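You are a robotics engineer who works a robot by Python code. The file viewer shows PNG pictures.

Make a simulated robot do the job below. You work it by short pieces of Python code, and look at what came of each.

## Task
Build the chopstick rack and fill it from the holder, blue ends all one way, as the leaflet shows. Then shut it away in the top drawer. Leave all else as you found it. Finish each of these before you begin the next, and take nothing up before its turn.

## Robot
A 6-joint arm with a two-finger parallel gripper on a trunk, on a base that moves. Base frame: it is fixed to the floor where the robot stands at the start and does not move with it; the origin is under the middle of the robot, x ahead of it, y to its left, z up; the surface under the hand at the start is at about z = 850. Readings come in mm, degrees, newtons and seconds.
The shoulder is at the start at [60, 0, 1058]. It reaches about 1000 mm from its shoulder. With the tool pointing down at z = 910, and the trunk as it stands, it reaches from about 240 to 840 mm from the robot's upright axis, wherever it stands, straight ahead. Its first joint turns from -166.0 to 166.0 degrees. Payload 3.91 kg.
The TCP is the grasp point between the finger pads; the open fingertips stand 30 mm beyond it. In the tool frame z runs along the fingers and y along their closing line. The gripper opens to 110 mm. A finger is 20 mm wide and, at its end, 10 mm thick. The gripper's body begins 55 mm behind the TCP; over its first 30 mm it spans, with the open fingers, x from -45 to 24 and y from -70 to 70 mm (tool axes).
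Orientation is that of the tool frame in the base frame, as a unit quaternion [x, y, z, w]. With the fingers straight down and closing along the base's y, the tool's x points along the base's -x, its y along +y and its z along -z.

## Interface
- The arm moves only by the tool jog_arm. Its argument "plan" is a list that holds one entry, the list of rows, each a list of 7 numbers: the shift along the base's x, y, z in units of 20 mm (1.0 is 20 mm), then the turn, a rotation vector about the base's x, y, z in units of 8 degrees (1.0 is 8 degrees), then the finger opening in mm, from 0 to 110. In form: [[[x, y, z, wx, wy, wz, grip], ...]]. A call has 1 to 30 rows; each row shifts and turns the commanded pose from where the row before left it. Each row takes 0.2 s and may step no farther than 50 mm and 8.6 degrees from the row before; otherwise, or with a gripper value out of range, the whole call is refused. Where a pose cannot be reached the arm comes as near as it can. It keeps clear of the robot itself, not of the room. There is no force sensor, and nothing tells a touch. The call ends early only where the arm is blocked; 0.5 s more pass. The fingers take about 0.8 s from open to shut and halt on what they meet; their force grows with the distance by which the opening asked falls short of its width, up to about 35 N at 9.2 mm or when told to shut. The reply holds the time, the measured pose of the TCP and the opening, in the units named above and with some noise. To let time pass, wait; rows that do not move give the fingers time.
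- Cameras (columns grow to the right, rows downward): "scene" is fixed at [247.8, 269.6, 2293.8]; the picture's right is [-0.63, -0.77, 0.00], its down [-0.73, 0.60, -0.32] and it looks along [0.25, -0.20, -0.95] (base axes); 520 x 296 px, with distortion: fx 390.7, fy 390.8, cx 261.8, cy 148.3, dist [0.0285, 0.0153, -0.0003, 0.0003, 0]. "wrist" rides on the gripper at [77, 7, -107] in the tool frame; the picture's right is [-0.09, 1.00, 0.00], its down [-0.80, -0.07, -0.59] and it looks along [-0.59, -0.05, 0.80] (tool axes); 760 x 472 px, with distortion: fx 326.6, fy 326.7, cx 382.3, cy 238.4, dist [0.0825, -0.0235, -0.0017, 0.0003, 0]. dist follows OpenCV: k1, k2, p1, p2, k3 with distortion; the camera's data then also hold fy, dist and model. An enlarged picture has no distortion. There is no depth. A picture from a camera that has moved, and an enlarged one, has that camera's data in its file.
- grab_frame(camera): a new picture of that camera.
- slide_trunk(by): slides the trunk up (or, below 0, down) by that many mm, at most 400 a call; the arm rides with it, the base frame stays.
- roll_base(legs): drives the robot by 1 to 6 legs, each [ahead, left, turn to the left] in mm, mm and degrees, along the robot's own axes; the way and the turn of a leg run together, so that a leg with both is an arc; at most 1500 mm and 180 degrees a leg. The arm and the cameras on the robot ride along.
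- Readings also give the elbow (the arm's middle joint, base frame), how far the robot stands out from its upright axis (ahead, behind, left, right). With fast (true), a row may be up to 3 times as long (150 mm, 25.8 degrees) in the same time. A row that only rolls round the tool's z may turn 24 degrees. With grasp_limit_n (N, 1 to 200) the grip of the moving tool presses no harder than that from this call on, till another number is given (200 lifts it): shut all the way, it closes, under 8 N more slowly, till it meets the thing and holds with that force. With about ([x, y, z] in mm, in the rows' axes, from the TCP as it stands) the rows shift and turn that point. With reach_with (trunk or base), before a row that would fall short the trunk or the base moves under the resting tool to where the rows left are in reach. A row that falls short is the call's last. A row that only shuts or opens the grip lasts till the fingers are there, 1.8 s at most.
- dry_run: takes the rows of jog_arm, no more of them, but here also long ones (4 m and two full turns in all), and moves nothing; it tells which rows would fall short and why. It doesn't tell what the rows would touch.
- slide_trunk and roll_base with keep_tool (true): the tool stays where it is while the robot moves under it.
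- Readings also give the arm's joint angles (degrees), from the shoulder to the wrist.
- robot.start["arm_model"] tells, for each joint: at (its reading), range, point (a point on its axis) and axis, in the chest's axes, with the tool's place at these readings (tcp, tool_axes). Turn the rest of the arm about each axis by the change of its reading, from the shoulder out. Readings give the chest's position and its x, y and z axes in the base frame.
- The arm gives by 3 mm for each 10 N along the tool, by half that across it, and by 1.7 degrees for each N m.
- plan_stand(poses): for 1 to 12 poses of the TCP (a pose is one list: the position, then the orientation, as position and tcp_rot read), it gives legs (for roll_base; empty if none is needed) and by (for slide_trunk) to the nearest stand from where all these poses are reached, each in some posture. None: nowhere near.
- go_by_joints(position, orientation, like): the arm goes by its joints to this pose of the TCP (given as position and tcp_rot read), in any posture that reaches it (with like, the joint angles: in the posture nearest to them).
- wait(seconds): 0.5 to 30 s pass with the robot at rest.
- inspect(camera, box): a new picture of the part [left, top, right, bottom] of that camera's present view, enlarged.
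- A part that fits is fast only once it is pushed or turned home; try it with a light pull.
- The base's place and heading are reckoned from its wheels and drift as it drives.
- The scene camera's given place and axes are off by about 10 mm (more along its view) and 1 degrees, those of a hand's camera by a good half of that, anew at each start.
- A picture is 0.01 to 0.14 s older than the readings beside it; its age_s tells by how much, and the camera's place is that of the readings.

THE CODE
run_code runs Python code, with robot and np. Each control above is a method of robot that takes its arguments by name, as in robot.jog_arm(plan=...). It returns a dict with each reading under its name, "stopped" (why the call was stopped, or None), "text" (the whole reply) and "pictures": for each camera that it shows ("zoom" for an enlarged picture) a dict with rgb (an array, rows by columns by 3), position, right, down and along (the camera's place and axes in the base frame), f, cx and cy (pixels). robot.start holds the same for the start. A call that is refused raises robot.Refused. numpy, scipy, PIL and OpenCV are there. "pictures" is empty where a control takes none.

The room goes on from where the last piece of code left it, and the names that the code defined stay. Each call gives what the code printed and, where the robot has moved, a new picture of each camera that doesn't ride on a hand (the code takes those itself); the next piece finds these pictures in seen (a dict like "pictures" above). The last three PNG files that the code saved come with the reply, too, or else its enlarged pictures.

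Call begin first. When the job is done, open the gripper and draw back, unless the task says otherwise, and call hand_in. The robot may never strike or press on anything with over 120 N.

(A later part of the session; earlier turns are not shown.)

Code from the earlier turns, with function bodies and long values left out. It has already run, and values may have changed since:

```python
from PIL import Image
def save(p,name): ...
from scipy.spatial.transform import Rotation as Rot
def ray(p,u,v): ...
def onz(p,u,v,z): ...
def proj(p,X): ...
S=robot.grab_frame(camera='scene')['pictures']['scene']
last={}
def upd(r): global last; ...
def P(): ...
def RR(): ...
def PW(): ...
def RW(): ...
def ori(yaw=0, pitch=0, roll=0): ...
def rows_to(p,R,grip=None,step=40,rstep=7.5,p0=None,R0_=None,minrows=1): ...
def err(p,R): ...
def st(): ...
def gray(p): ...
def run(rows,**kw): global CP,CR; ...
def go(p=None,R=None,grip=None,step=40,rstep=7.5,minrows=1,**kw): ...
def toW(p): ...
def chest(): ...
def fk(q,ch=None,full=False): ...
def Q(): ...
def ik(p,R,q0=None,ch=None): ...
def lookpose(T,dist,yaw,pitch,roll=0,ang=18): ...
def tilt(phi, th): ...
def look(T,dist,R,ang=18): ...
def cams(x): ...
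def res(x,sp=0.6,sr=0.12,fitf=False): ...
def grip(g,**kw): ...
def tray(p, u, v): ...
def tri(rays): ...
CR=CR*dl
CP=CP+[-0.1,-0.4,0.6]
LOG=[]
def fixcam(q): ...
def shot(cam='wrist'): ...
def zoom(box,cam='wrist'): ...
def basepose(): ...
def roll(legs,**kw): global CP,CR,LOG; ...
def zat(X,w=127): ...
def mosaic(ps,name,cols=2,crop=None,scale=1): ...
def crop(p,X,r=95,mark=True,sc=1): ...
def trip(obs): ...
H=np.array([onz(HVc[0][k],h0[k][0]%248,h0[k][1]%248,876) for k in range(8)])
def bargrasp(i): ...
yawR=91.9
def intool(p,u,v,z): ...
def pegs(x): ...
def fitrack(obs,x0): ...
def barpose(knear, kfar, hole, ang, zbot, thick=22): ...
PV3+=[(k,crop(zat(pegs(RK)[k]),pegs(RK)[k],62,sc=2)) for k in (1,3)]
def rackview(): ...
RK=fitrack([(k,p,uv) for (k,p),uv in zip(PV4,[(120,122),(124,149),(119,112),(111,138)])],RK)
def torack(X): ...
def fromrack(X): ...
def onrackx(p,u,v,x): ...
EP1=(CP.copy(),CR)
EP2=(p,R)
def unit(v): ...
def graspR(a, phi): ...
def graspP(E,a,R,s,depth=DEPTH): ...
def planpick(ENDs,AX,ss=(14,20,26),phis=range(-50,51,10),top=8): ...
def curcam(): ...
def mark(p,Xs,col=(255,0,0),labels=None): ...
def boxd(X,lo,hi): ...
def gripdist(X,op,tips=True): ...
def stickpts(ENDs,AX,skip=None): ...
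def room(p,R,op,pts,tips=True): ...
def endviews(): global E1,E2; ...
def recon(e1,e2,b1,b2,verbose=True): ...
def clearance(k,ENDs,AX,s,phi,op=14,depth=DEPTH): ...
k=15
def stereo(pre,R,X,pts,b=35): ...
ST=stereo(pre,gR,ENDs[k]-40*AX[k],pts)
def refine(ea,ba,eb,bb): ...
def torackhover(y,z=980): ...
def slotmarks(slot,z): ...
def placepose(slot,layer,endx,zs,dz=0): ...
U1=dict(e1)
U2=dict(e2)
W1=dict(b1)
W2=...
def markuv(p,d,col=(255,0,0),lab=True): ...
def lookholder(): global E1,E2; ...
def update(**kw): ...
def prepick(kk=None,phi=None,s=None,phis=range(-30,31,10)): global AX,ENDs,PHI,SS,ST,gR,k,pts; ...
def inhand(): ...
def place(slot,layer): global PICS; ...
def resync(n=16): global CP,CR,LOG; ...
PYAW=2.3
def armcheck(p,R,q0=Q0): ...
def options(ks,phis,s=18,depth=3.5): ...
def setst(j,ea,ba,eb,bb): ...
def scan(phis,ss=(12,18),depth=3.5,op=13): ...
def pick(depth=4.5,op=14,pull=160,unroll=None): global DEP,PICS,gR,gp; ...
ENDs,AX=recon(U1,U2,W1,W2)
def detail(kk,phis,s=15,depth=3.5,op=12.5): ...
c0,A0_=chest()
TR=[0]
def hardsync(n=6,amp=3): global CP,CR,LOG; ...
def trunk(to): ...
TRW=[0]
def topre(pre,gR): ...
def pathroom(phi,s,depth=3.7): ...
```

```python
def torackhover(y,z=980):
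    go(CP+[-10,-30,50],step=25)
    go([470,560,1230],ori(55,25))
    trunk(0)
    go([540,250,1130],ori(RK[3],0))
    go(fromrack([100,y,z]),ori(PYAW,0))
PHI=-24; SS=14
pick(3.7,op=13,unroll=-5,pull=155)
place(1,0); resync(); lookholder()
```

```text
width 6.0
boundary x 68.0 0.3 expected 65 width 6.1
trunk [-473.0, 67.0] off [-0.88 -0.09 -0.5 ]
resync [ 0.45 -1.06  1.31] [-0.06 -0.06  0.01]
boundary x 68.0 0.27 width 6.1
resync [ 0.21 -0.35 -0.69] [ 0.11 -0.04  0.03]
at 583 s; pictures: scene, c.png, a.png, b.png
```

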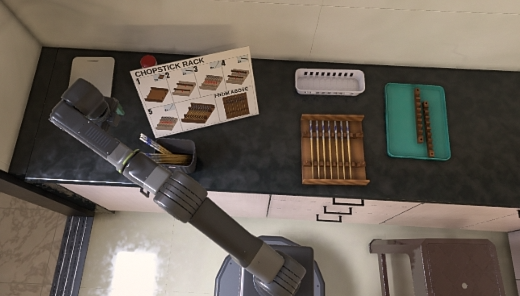

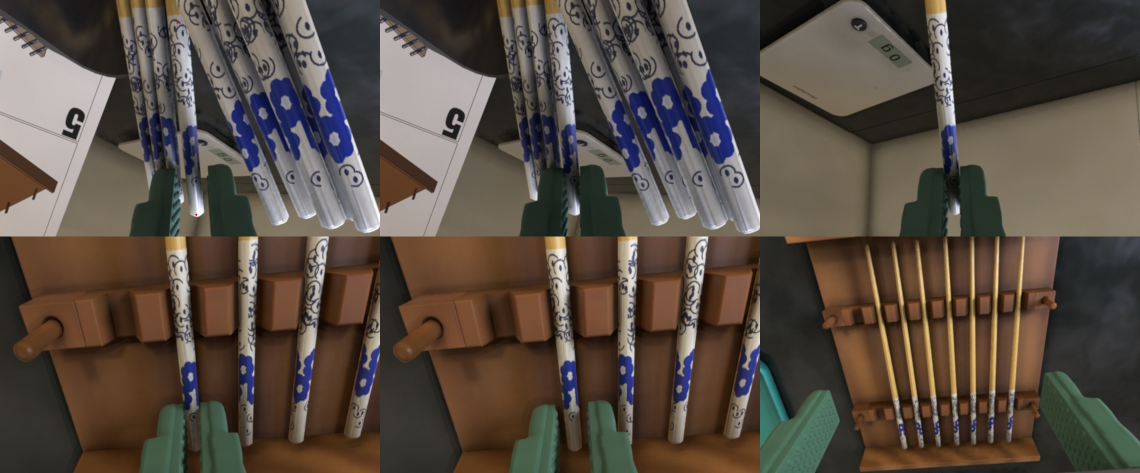

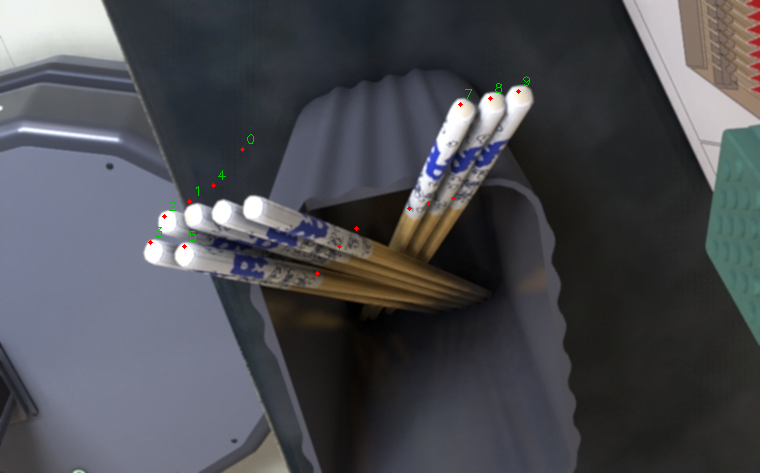

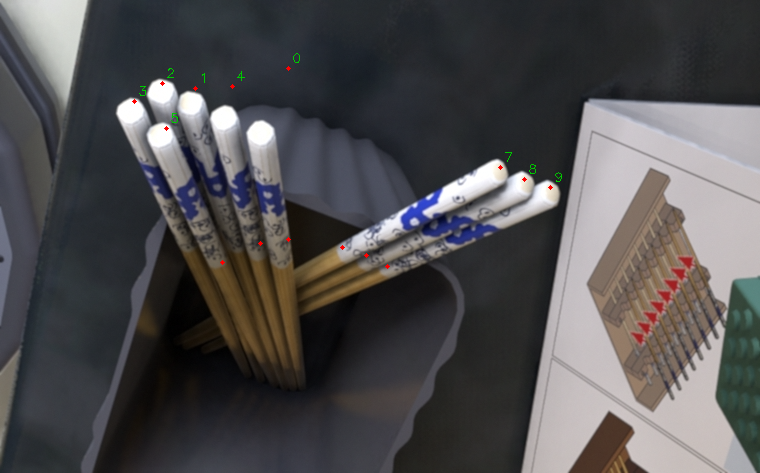

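```python
update(k0=[(254,207),(262,132),(368,250),(283,266)],k4=[(223,212),(225,117),(345,259),(260,259)],k1=[(195,215),(191,103)],k2=[(169,222),(161,90)],k3=[(155,251),(130,109)],k5=[(186,255),(160,134),(320,281),(218,266)],
k7=[(462,109),(497,171),(413,215),(342,254)],k8=[(492,103),(522,183),(433,209),(362,262)],k9=[(521,96),(548,193),(456,205),(385,272)])
ENDs,AX=recon(U1,U2,W1,W2); detail(0,range(10,61,5)); detail(5,range(-50,31,10)); detail(7,range(-60,-10,5))
```

```text
0 [ 406.96  777.26 1026.92] 0.14 [-0.25  0.66  0.71] 82.9 0.51
1 [ 388.68  775.78 1019.91] 0.2
2 [ 381.22  776.49 1021.38] 0.42
3 [ 375.52  770.88 1025.55] 0.43
4 [ 397.53  776.58 1023.83] 0.23 [-0.29  0.69  0.66] 76.1 0.32
5 [ 383.84  767.99 1026.68] 0.41 [-0.29  0.64  0.71] 83.0 0.15
7 [ 466.92  786.13 1018.16] 0.08 [0.28 0.7  0.66] 78.8 0.28
8 [ 474.89  784.99 1016.34] 0.01 [0.29 0.69 0.66] 78.7 0.03
9 [ 482.6   784.81 1016.  ] 0.04 [0.3  0.7  0.64] 77.3 0.21
0 [(10, -2.9, 26), (15, -2.2, 26), (20, -1.6, 23), (25, -1.0, 21), (30, -0.5, 18), (35, 0.0, 15), (40, 0.5, 11), (45, 0.9, 7), (50, 1.2, 2), (55, 1.5, -1), (60, 1.8, -4)]
5 [(-50, -3.4, 20), (-40, -3.4, 22), (-30, -3.4, 23), (-20, -3.4, 24), (-10, -3.4, 25), (0, -3.4, 21), (10, -3.4, 17), (20, -3.4, 13), (30, -3.4, 9)]
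7 [(-60, 1.2, -4), (-55, 0.8, -4), (-50, 0.5, -4), (-45, 0.3, -4), (-40, -0.1, -4), (-35, -0.4, -4), (-30, -0.9, -2), (-25, -1.4, 2), (-20, -1.9, 6), (-15, -2.4, 10)]
at 583 s; pictures: none, as the robot has not moved
```

```python
TRW[0]=0
R=graspR(AX[0],35); p=graspP(ENDs[0],AX[0],R,16); print([armcheck(p-R.apply([0,dy,b]),R) for dy,b in [(35,60),(-35,60),(0,100)]],armcheck(p+160*AX[0],R))
prepick(0,phi=35,s=16); print(Q())
```

```text
[(array([-36.16,  66.43,  24.27,  50.77, 112.46, -78.37]), np.float64(0.0), 85, 8), (array([-35.35,  55.48,  41.8 ,  48.62, 108.83, -84.29]), np.float64(0.0), 147, 71), (array([-33.46,  62.  ,  27.33,  50.45, 115.  , -79.1 ]), np.float64(2.5), 117, 38)] (array([-47.55,  59.58,  22.89,  55.09, 108.31, -64.08]), np.float64(0.0), 200, 125)
[(-1.6, 0.0, -0.8, 14.0, 30.0), (-2.3, 7.0, -1.5, 14.0, -30.0), (-2.4, 8.0, -1.8, 20.0, -30.0), (-3.0, 4.0, -2.4, 20.0, 30.0), (-3.3, 5.0, -3.1, 20.0, -10.0)]
k 0 s 16 phi 35 back 70 [ 406.96  777.26 1026.92] [-0.25  0.66  0.71] q [-39.44  59.31  42.38  49.1  102.88 -84.99] 0.0
!! off: reading-cmd [-6.45 -1.98  3.15] [-1.42 -1.33 -3.61] at [ 497.55  721.52 1131.9 ]
!! off: reading-cmd [-5.17 -1.02  2.58] [-1.41 -1.07 -3.39] at [ 498.61  756.02 1059.7 ]
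!! off: reading-cmd [-5.49 -3.38  3.44] [-1.44 -1.24 -3.4 ] at [ 454.4   707.13 1089.  ]
[-35.   53.5  43.4  47.7 106.6 -81.8]
at 594 s; pictures: scene, a.png, b.png
```

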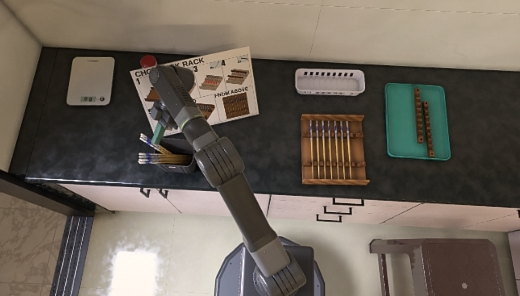

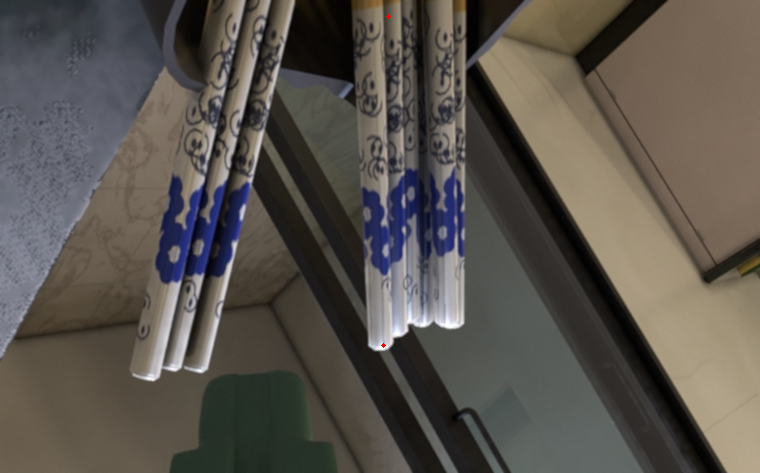

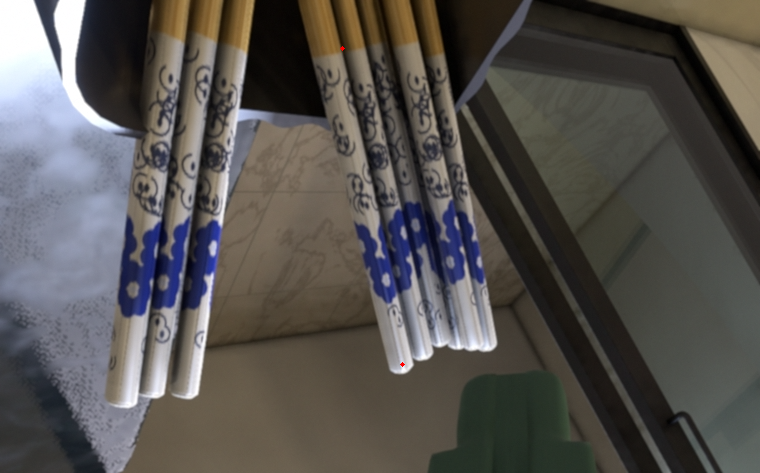

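```python
CPo=CP.copy(); CRo=CR
# offset from several fresh readings
CP=PW(); CR=RW(); LOG=[]; p0=CP.copy(); R_=CR
for i in range(8):
    s_=(-1)**i; go(p0+[3*s_,3*s_*(1 if i%4<2 else -1),3*(i%3)],Rot.from_rotvec([s_*0.8,0.8*(1 if i%4<2 else -1),0.8*s_],degrees=True)*R_)
go(p0,R_); resync(9)
dp=CP-CPo; dr=CR*CRo.inv(); print(dp,dr.as_rotvec(degrees=True))
for p in ST: p['CP']=p['CP']+dp; p['CR']=dr*p['CR']; fixcam(p)
refine((380,345),(368,7),(400,369),(325,55))
setst(4,(397,333),(389,4),(420,355),(352,48))
GOOD=[0,4]; scan(range(15,50,5)); detail(0,range(15,50,5))
for ph in (25,30,35):
    R=graspR(AX[0],ph); p=graspP(ENDs[0],AX[0],R,16); print(ph,[armcheck(p-R.apply([0,0,b]),R) for b in (45,0)],armcheck(p+40*AX[0],R))
s=shot('scene'); d=np.abs(s['rgb'].astype(int)-S['rgb'].astype(int)).sum(2); Image.fromarray(np.clip(d*2,0,255).astype(np.uint8)).resize((1040,592)).save('a.png')
```

```text
resync [ 0.7   0.7  -0.86] [ 0.   -0.01  0.2 ]
[-4.78 -2.54  2.48] [-1.57 -1.3  -3.24]
end shift (tool) [-0.51 -0.63  0.17] [0.13, 0.13] L 79.9 [0.04, 0.04] axis [-0.25  0.66  0.71] was [-0.25  0.66  0.71]
4 rel [0.89 5.41 5.93] 0.44 L 79.0
s 12 [(15, -3.3), (20, -2.7), (25, -2.1), (30, -1.5), (35, -0.8), (40, -0.2), (45, 0.5)]
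s 18 [(15, -3.2), (20, -2.6), (25, -2.1), (30, -1.4), (35, -0.8), (40, -0.2), (45, 0.5)]
0 [(15, -3.2, 25), (20, -2.6, 23), (25, -2.0, 20), (30, -1.4, 18), (35, -1.0, 15), (40, -0.5, 10), (45, -0.1, 6)]
25 [(array([-36.53,  53.35,  46.87,  47.58,  95.96, -85.88]), np.float64(0.0), 162, 84), (array([-39.44,  53.81,  50.91,  48.13,  90.83, -87.31]), np.float64(0.0), 165, 88)] (array([-41.75,  52.95,  47.6 ,  48.74,  91.91, -82.69]), np.float64(0.0), 180, 103)
30 [(array([-36.6 ,  56.79,  41.39,  48.28, 102.26, -84.22]), np.float64(0.0), 139, 64), (array([-39.43,  56.58,  46.48,  48.5 ,  96.93, -86.05]), np.float64(0.0), 147, 71)] (array([-41.64,  55.81,  43.04,  49.53,  98.05, -81.41]), np.float64(0.0), 162, 85)
35 [(array([-36.77,  60.37,  35.64,  49.39, 108.53, -82.25]), np.float64(0.0), 118, 44), (array([-39.52,  59.45,  41.92,  49.16, 102.97, -84.63]), np.float64(0.0), 128, 54)] (array([-41.63,  58.78,  38.33,  50.62, 104.12, -79.88]), np.float64(0.0), 143, 69)
at 600 s; pictures: scene, a.png
```

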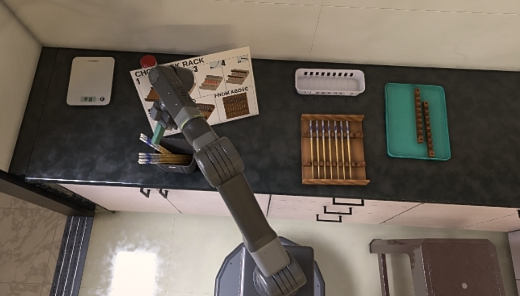

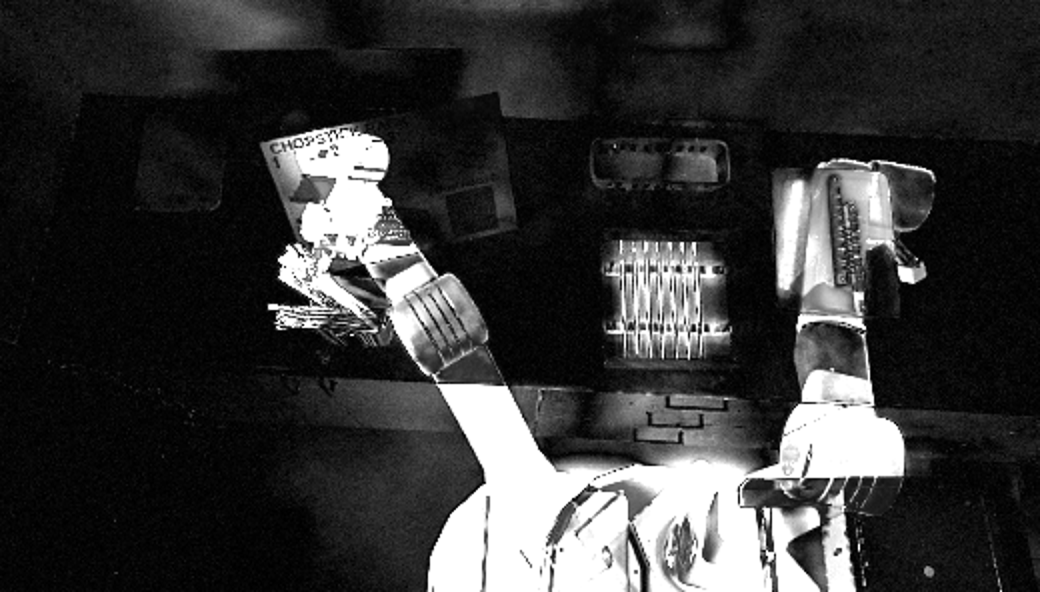

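```python
PHI=33; SS=16
pick(3.7,op=13,unroll=5,pull=160); resync()
place(0,0); resync()
PV5=rackview(); mosaic([p for k_,p in PV5],'b.png',4)
go(fromrack([-60,0,1120]),ori(PYAW,0),110); upd(robot.wait(seconds=0.5)); save(zoom([200,0,580,236]),'a.png')
```

```text
width 6.0
boundary x 64.25 0.29 expected 63 width 6.0
resync [-0.36  0.17 -0.27] [ 0.01 -0.   -0.02]
boundary x 64.25 0.29 width 6.0
resync [-0.22 -0.17  0.44] [-0.02  0.14 -0.08]
at 632 s; pictures: scene, c.png, b.png, a.png
```

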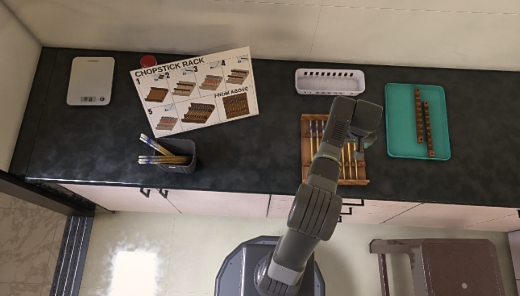

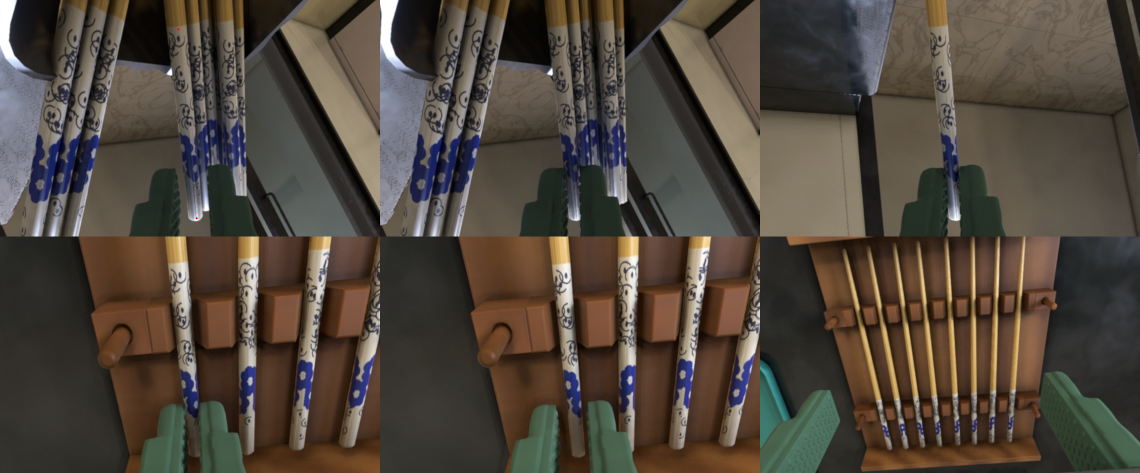

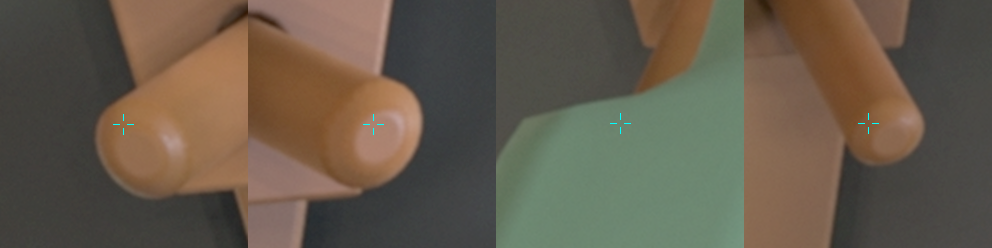

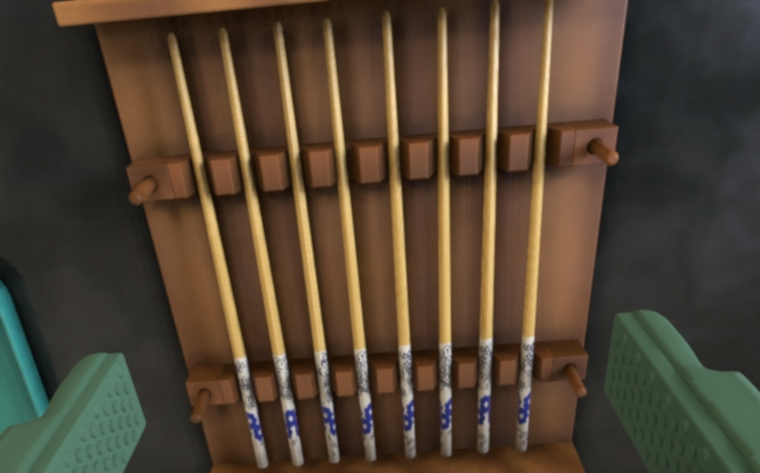

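```python
go([450,150,1150],ori(0),30)
roll([[0,-190,0]]); hardsync(8)
gp,gR=bargrasp(3); d=gR.apply([-1,0,0]); gp=H[6]+55*d; gp[2]=888.5
go([560,-250,1080],ori(0),110); upd(robot.wait(seconds=0.5))
HV2=[crop(zat(H[i]),H[i],62,sc=2) for i in (4,5,6,7)]; mosaic(HV2,'a.png',4); save(shot(),'b.png')
```

```text
base [-27.14  94.01   0.  ] -41.9 reading-cmd [-0.1  -0.96 -0.4 ] [-0.15  0.07  0.36]
resync [1.54 0.29 0.29] [ 0.02  0.11 -0.01]
at 645 s; pictures: scene, a.png, b.png
```

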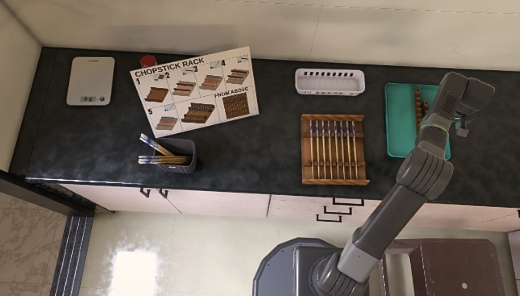

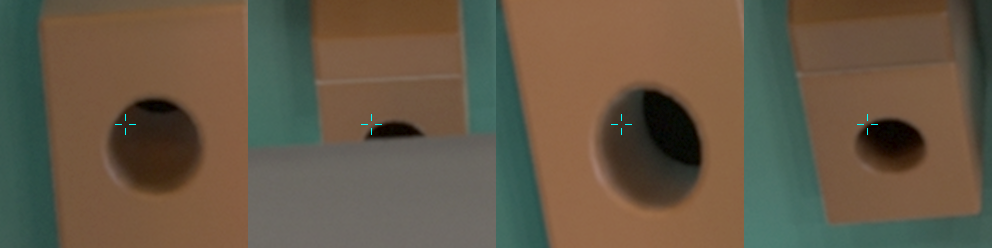

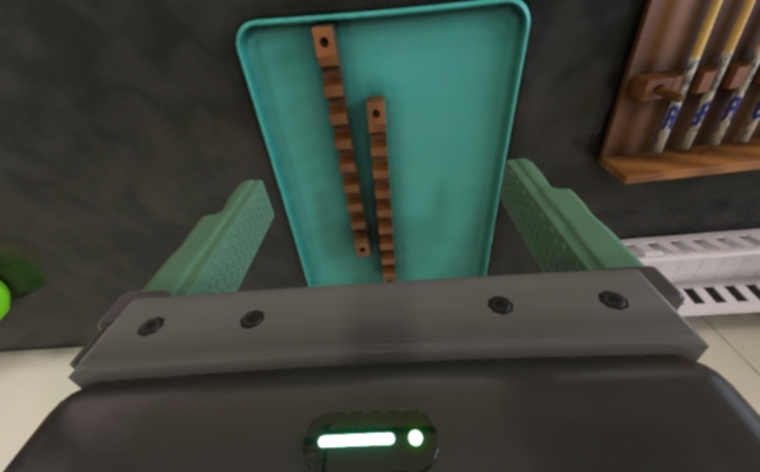

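```python
for i,p,uv in zip((4,5,6,7),HV2,[(153,144),(146,146),(150,145),(146,145)]): Hn=onz(p,*uv,876); print(Hn-H[i]); H[i]=Hn
def abovebar(i):
    global gp,gR,d,bimg
    gp,gR=bargrasp(i); d=gR.apply([-1,0,0]); gp=H[2*i]+55*d; gp[2]=888.5
    go(gp+[0,0,130],gR,27); go(gp+[0,0,35],gR,27,step=25); upd(robot.wait(seconds=0.5))
    save(shot(),'a.png'); bimg=crop(zat(H[2*i]),H[2*i],150); save(bimg,'c.png'); print(PW()-CP,Q())
abovebar(3)
```

```text
[1.66 2.01 0.  ]
[3.6  2.27 0.  ]
[1.34 1.48 0.  ]
[2.97 1.95 0.  ]
[-0.5  -0.72 -0.4 ] [ 30.5  59.9  53.3   0.1  66.7 -31.2]
at 649 s; pictures: scene, a.png, c.png
```

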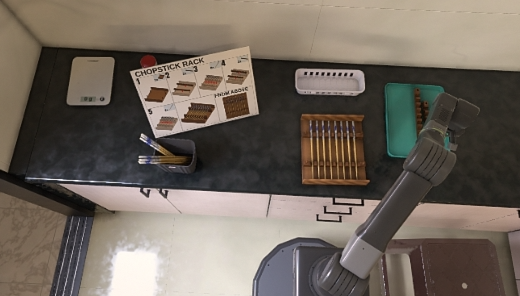

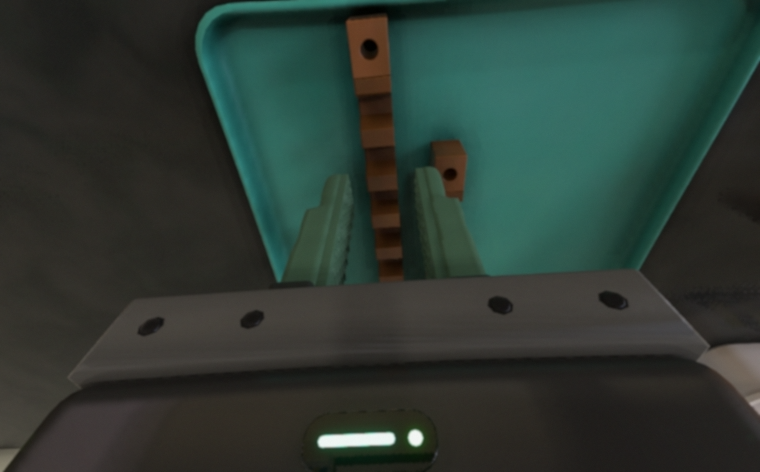

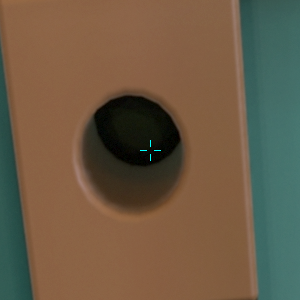

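```python
def takebar(i,uv):
    global gp,cimg,bimg,PV3
    Hn=onz(bimg,*uv,876); print(Hn-H[2*i])
    gp=Hn+56.5*d; gp[2]=887.5
    go(gp+[0,0,35],gR,27); go(gp,gR,27,step=12); upd(robot.wait(seconds=0.5))
    print(grip(0,grasp_limit_n=200),PW()-CP)
    go(gp+[0,0,30],step=10); go(gp+[0,0,130],step=30)
    PV3=[]
    for p,ks in [([520,-20,1030],(0,2)),([520,0,985],(0,2)),([515,190,1030],(1,3)),([515,195,990],(1,3))]:
        go(p,ori(yawR)); upd(robot.wait(seconds=0.5))
        for k_ in ks: PV3.append((k_,crop(zat(pegs(RK)[k_]),pegs(RK)[k_],62,sc=2)))
    cimg=crop(zat(CP+CR.apply([57,0,12])),CP+CR.apply([57,0,12]),150); save(cimg,'c.png')
    bimg=zoom([300,0,460,290]); save(bimg,'b.png')
    mosaic([p for k_,p in PV3],'a.png',4)
takebar(3,(131,151))
```

```text
[-0.05 -1.34  0.  ]
15.1 [ 0.49 -0.3  -1.3 ]
at 665 s; pictures: scene, c.png, b.png, a.png
```

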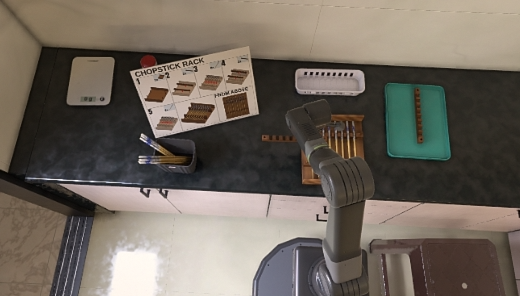

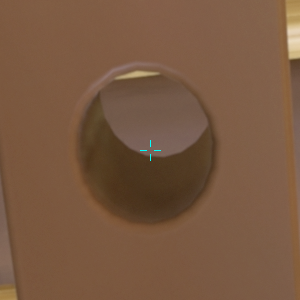

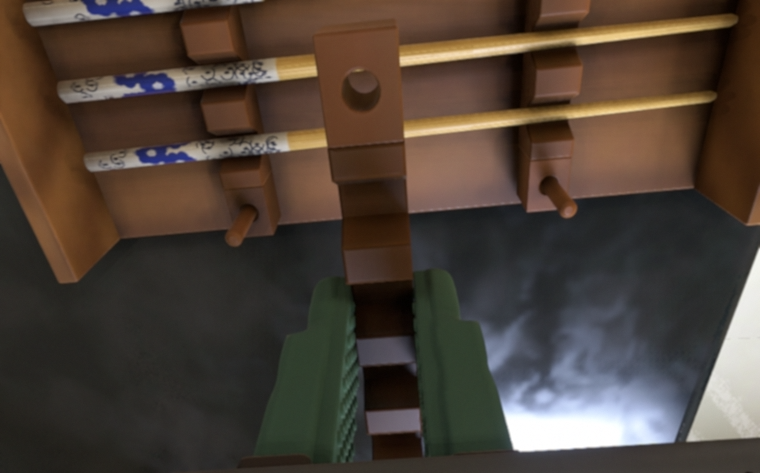

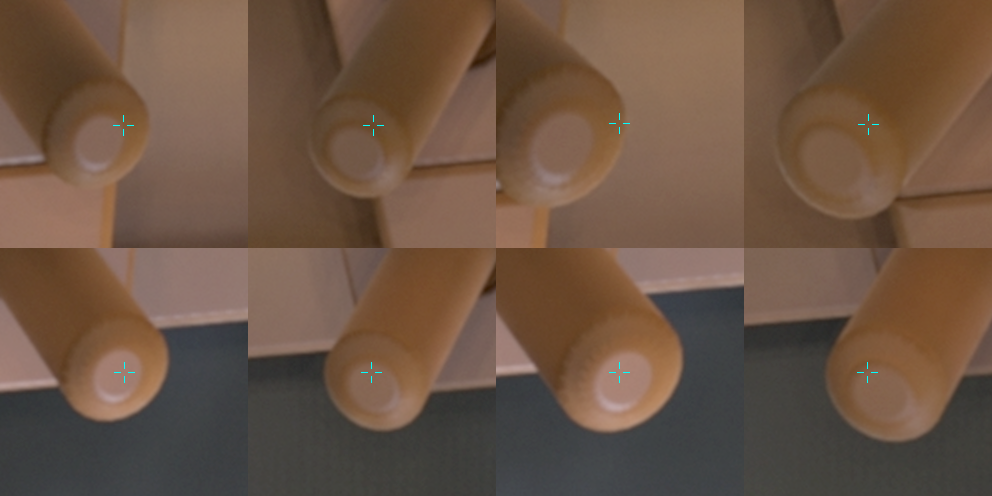

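```python
uvs=[(100,142),(108,152),(66,146),(89,162),(117,129),(125,139),(128,132),(135,142)]
obs=[(k_,p,uv) for (k_,p),uv in zip(PV3,uvs)]
RK=fitrack(obs,RK)
hole=intool(cimg,146,143,12); print(hole,intool(bimg,313,35,12),intool(bimg,398,28,12),intool(bimg,372.5,435,12),intool(bimg,422,433,12))
ang=-0.2
def thread(kn,kf,sb):
    p,R=barpose(kn,kf,hole,ang,RK[2]+6,thick=23)
    go([p[0],p[1],990],R); go(p,R,step=15); upd(robot.wait(seconds=0.5))
    b=zat(pegs(RK)[kn]); save(crop(b,pegs(RK)[kn],200),'b.png'); print(PW()-CP)
    s0=zoom(sb,'scene')
    go(CP+[0,0,-6],step=3); s1=zoom(sb,'scene')
    go(CP+[0,0,-8],step=2); upd(robot.wait(seconds=0.5)); s2=zoom(sb,'scene')
    mosaic([s0,s1,s2],'a.png',2)
    b=zoom([290,0,450,100]); save(b,'c.png'); print(CP,PW()-CP,last['grip_width'])
thread(2,3,[290,108,377,158])
```

```text
rack [514.69  83.98 908.12   2.05] res [0.64 0.29 0.67 0.49 0.27 0.47 0.4  0.42]
[57.36 -0.15 12.  ] [67.05 -7.99 12.  ] [66.76  7.86 12.  ] [-33.4   -6.92  12.  ] [-33.88   7.7   12.  ]
[-0.89 -0.09  0.18]
[576.52  35.52 935.12] [-0.24  0.1  -0.62] 15.1
at 671 s; pictures: scene, b.png, a.png, c.png
```

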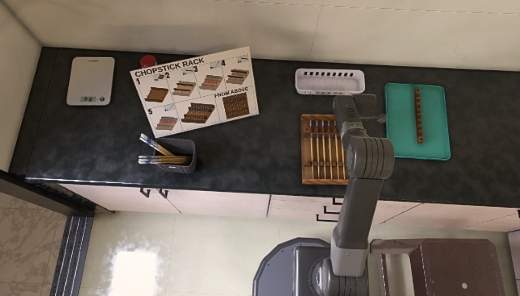

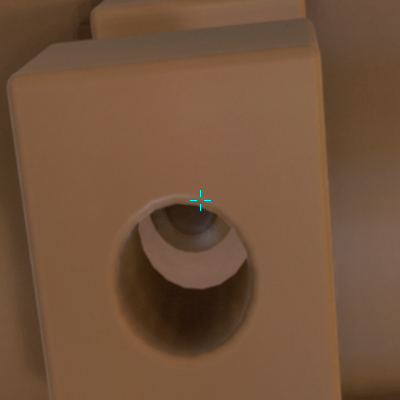

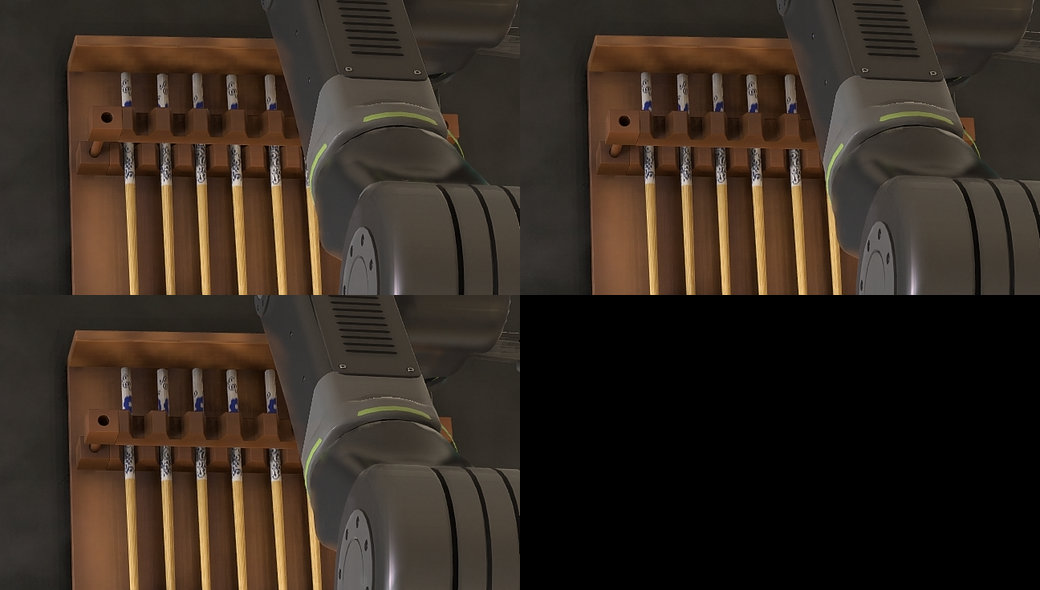

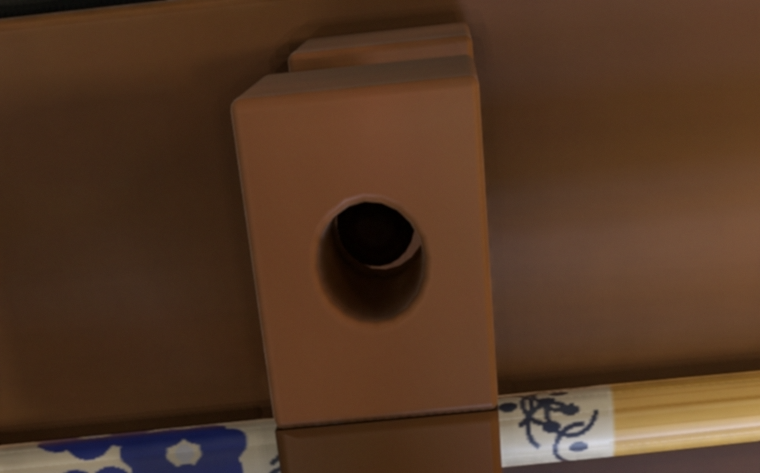

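```python
def seat(z,sb):
    go([CP[0],CP[1],z],step=2.5); upd(robot.wait(seconds=0.5)); s2=zoom(sb,'scene'); print(CP,PW()-CP)
    b0=zoom([290,0,450,100]); print(grip(28)); b1=zoom([290,0,450,100]); mosaic([b0,b1,s2,zoom(sb,'scene')],'b.png',2,scale=0.7)
    go(CP+[0,0,40],step=15); go(CP+[0,0,80],step=40)
go(CP+CR.apply([0.4,0,0]))
seat(917.5,[290,108,377,158]); resync()
abovebar(2)
```

```text
[576.53  35.12 917.5 ] [-1.3  0.9 -1.3]
28.1
resync [-0.5   0.37 -0.65] [ 0.05 -0.01  0.02]
[-0.42 -2.46  0.5 ] [ 25.7  63.8  44.7   0.   71.4 -24.4]
at 682 s; pictures: scene, b.png, a.png, c.png
```

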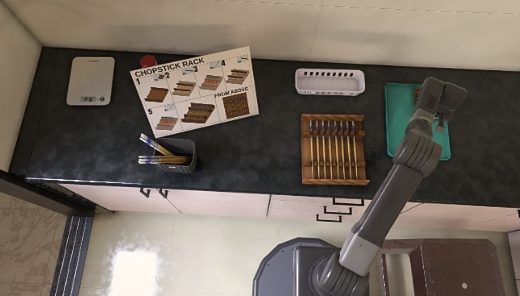

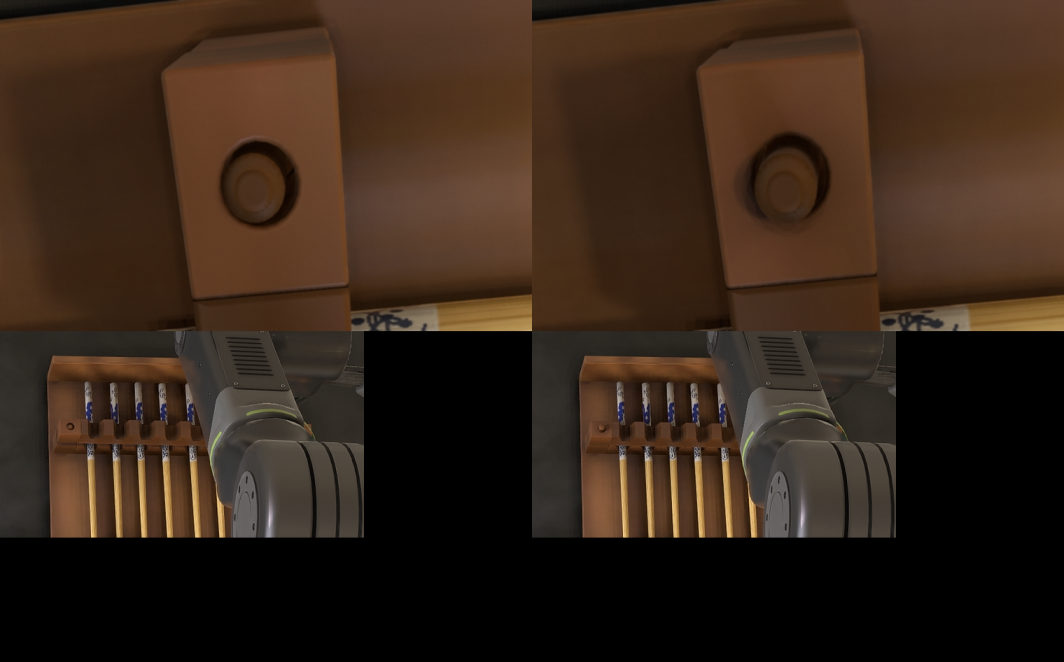

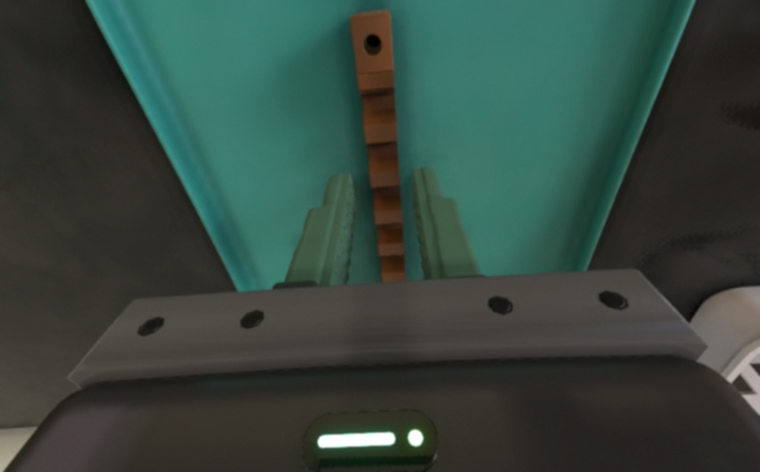

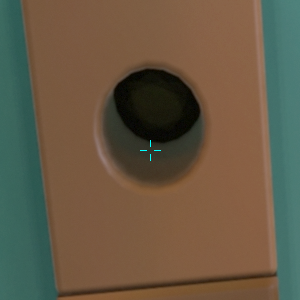

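```python
takebar(2,(152,128))
```

```text
[-1.32  0.27  0.  ]
15.1 [-0.5  -2.07 -0.8 ]
!! off: reading-cmd [ 2.08 -3.15  1.8 ] [-0.   -0.   -0.42] at [ 517.08  186.85 1031.8 ]
at 696 s; pictures: scene, c.png, b.png, a.png
```

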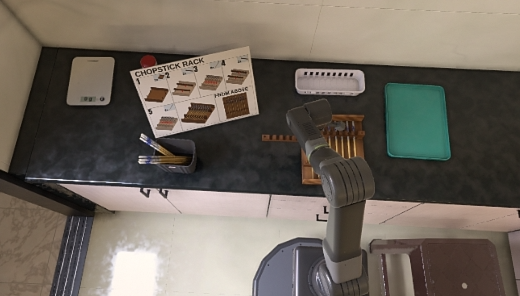

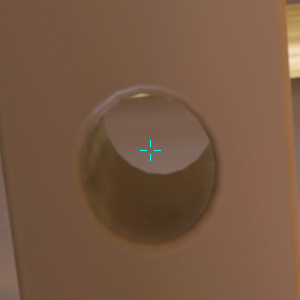

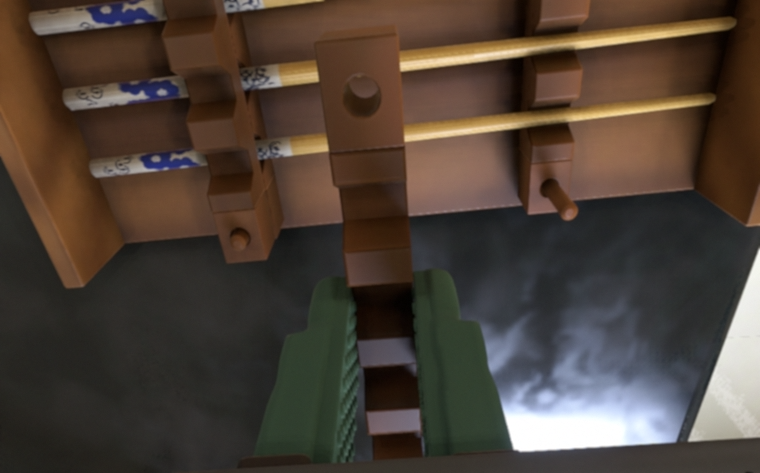

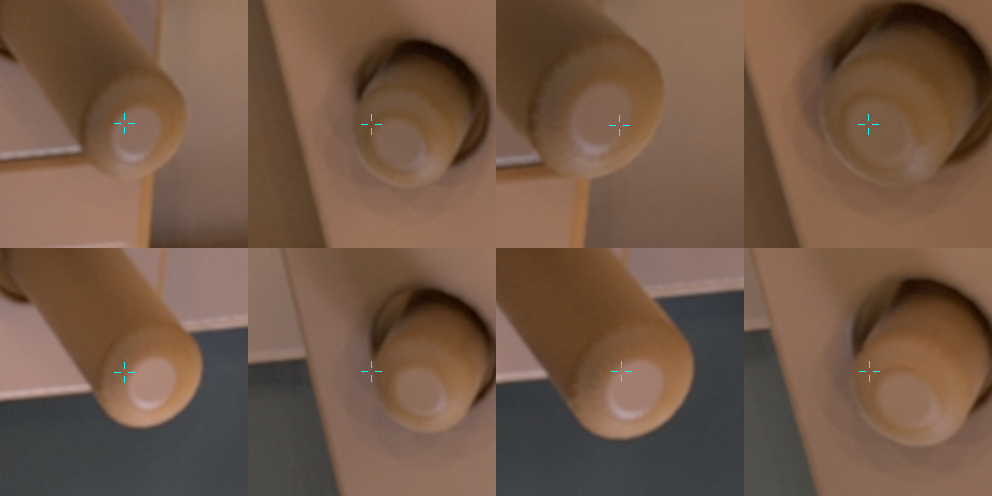

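```python
uvs=[(137,132),(149,146),(107,116),(134,132),(153,135),(171,144),(139,141),(161,150)]
obs=[(k_,p,uv) for (k_,p),uv in zip(PV3,uvs)]
RK=fitrack(obs,RK)
hole=intool(cimg,148,165,12); print(hole,intool(bimg,315,42,12),intool(bimg,399,35,12),intool(bimg,372.5,436,12),intool(bimg,422,434,12))
thread(0,1,[290,135,377,185])
```

```text
rack [513.65  85.14 906.99   2.39] res [0.64 0.55 1.16 0.92 0.41 0.7  0.73 0.61]
[56.29 -0.16 12.  ] [65.92 -7.8  12.  ] [65.65  7.97 12.  ] [-33.8   -6.96  12.  ] [-34.28   7.68  12.  ]
[ 0.39 -0.03  0.81]
[455.89  30.97 933.99] [-0.38 -1.27  1.61] 15.1
at 702 s; pictures: scene, b.png, a.png, c.png
```

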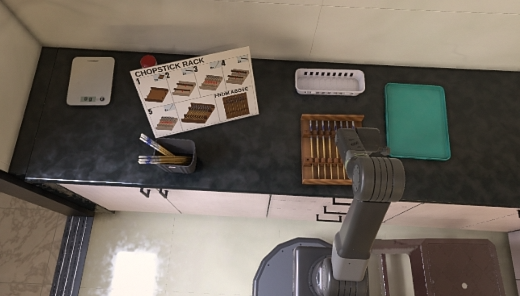

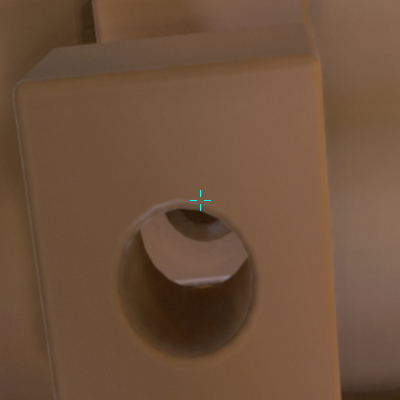

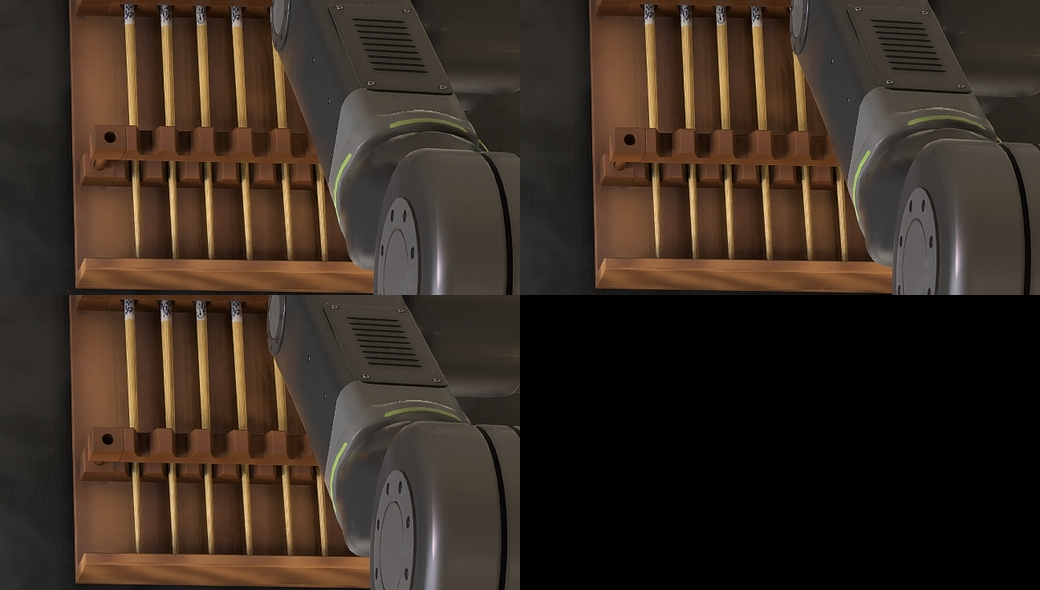

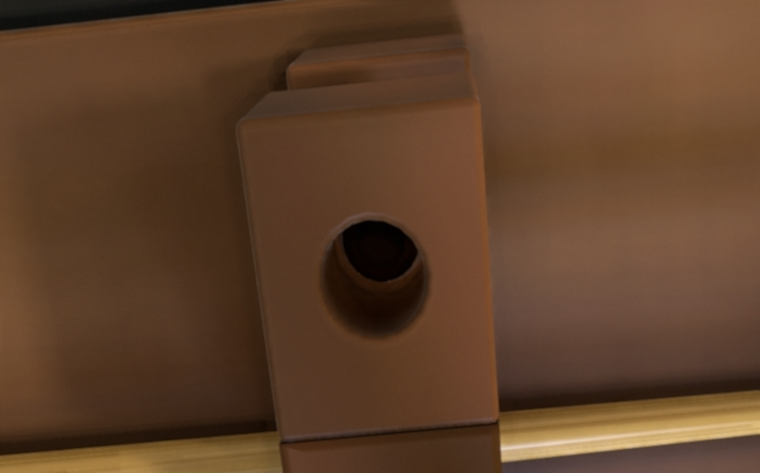

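```python
go(CP+CR.apply([1.0,0.2,0]))
seat(914.5,[290,135,377,185]); resync()
go([450,0,1150],ori(0))
roll([[0,190,0]]); hardsync(8)
go([470,83,1100],ori(2,0),0); upd(robot.wait(seconds=0.5))
PV4=[(k_,crop(zat(pegs(RK)[k_]),pegs(RK)[k_],62,sc=2)) for k_ in (0,1,2,3)]
go(fromrack([100,0,985]),ori(2.3,0),0); upd(robot.wait(seconds=0.5))
PV4+=[(k_,crop(zat(pegs(RK)[k_]),pegs(RK)[k_],62,sc=2)) for k_ in (2,3)]; BF=zoom([190,0,570,236])
go(fromrack([-20,0,985]),ori(2.3,0),0); upd(robot.wait(seconds=0.5))
PV4+=[(k_,crop(zat(pegs(RK)[k_]),pegs(RK)[k_],62,sc=2)) for k_ in (0,1)]; BN=zoom([190,0,570,236])
mosaic([p for k_,p in PV4],'a.png',4); mosaic([BF,BN],'c.png',1)
```

```text
[455.73  29.96 914.5 ] [ 0.92 -0.03  1.4 ]
28.1
resync [ 0.5  -1.08  0.68] [ 0.14  0.01 -0.18]
base [-30.21 284.16   0.  ] -41.8 reading-cmd [ 3.36 -1.34  0.4 ] [0.07 0.15 0.11]
resync [-0.68  0.43 -0.01] [-0.04  0.03  0.1 ]
at 723 s; pictures: scene, b.png, a.png, c.png
```

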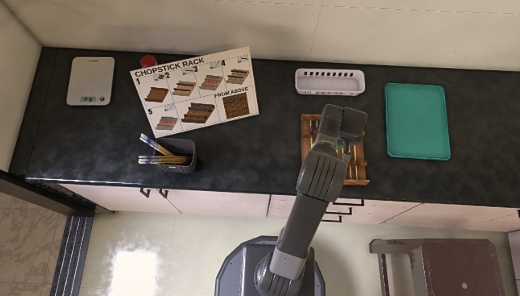

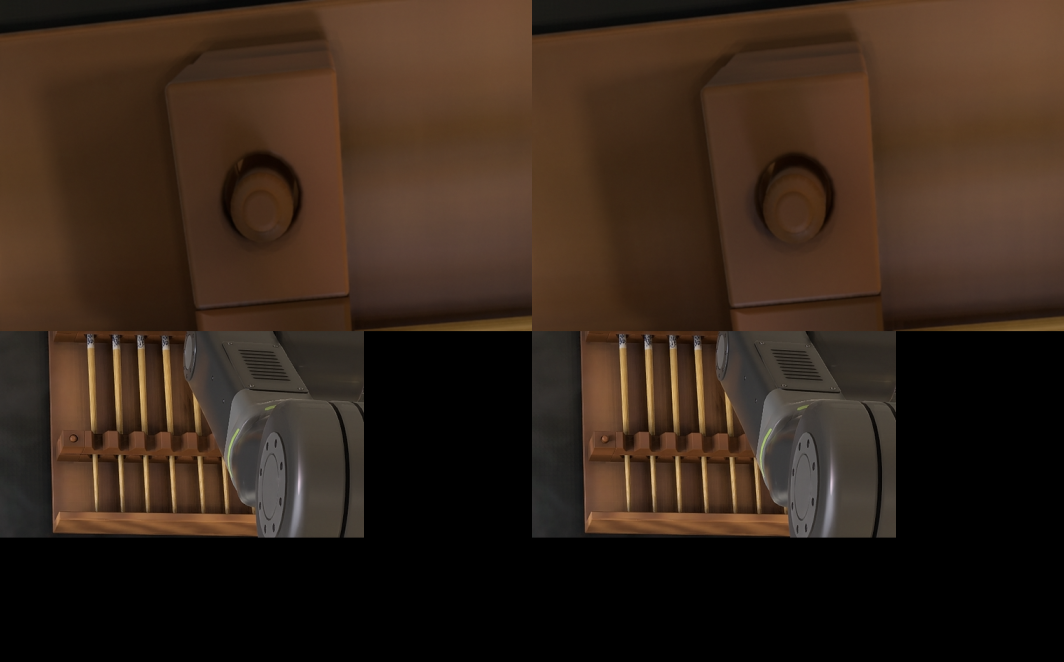

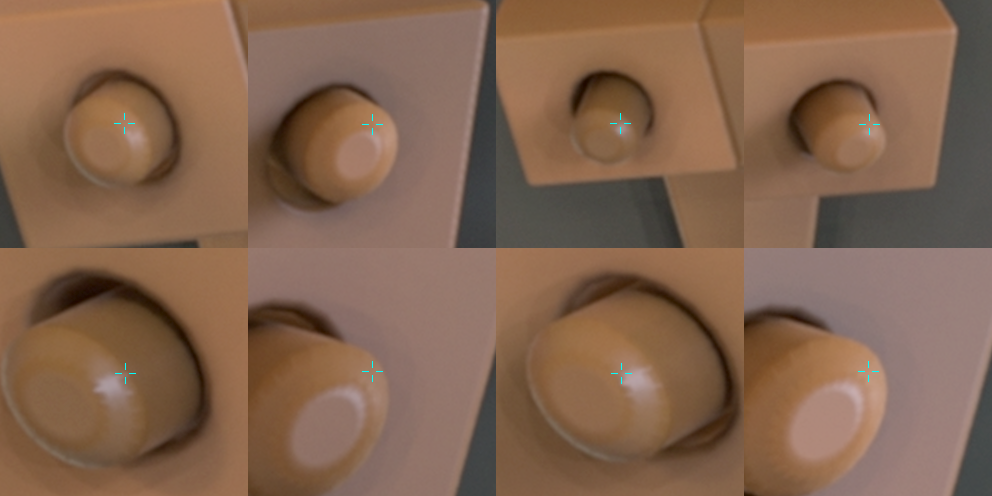

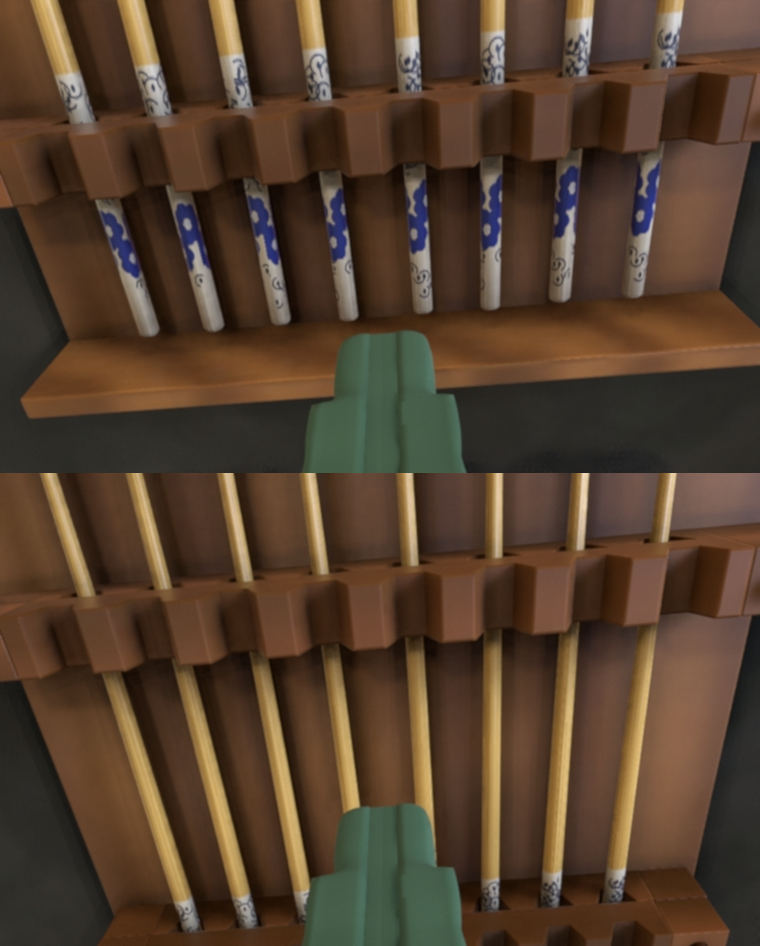

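```python
uvs=[(101,150),(108,157),(104,146),(113,152),(55,156),(79,183),(81,146),(82,176)]
RK=fitrack([(k_,p,uv) for (k_,p),uv in zip(PV4,uvs)],RK)
for z in (902,904):
    print(z,'far',[torack(onz(BF,*uv,z))[:2] for uv in [(88,199),(121,198),(441,168),(476,167),(627,153),(660,152)]])
    print(z,'near',[torack(onz(BN,u,v-473,z))[:2] for u,v in [(96,672),(130,670),(444,641),(479,639),(626,627),(660,625)]])
# hole tops vs peg tops give the upper bar's height
print(trip([(PV4[2][1],(118,108)),(PV4[4][1],(118,108))]))
TRW[0]=0; lookholder()
```

```text
rack [514.91  83.46 908.82   2.2 ] res [0.38 0.12 0.33 0.61 0.57 0.29 0.53 0.55]
902 far [array([ 67.47, -77.87]), array([ 67.99, -68.73]), array([67.81, 19.25]), array([68.36, 28.6 ]), array([68.31, 68.44]), array([68.81, 77.11])]
902 near [array([-52.34, -76.08]), array([-52.06, -66.59]), array([-52.12,  19.64]), array([-51.82,  28.99]), array([-51.46,  67.8 ]), array([-51.19,  76.7 ])]
904 far [array([ 67.01, -76.97]), array([ 67.53, -67.93]), array([67.35, 19.13]), array([67.9 , 28.38]), array([67.85, 67.81]), array([68.34, 76.39])]
904 near [array([-52.8 , -75.21]), array([-52.52, -65.82]), array([-52.58,  19.51]), array([-52.28,  28.77]), array([-51.93,  67.17]), array([-51.66,  75.98])]
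(array([577.72, -21.27, 905.07]), [0.14, 0.14])
at 733 s; pictures: scene, a.png, b.png
```

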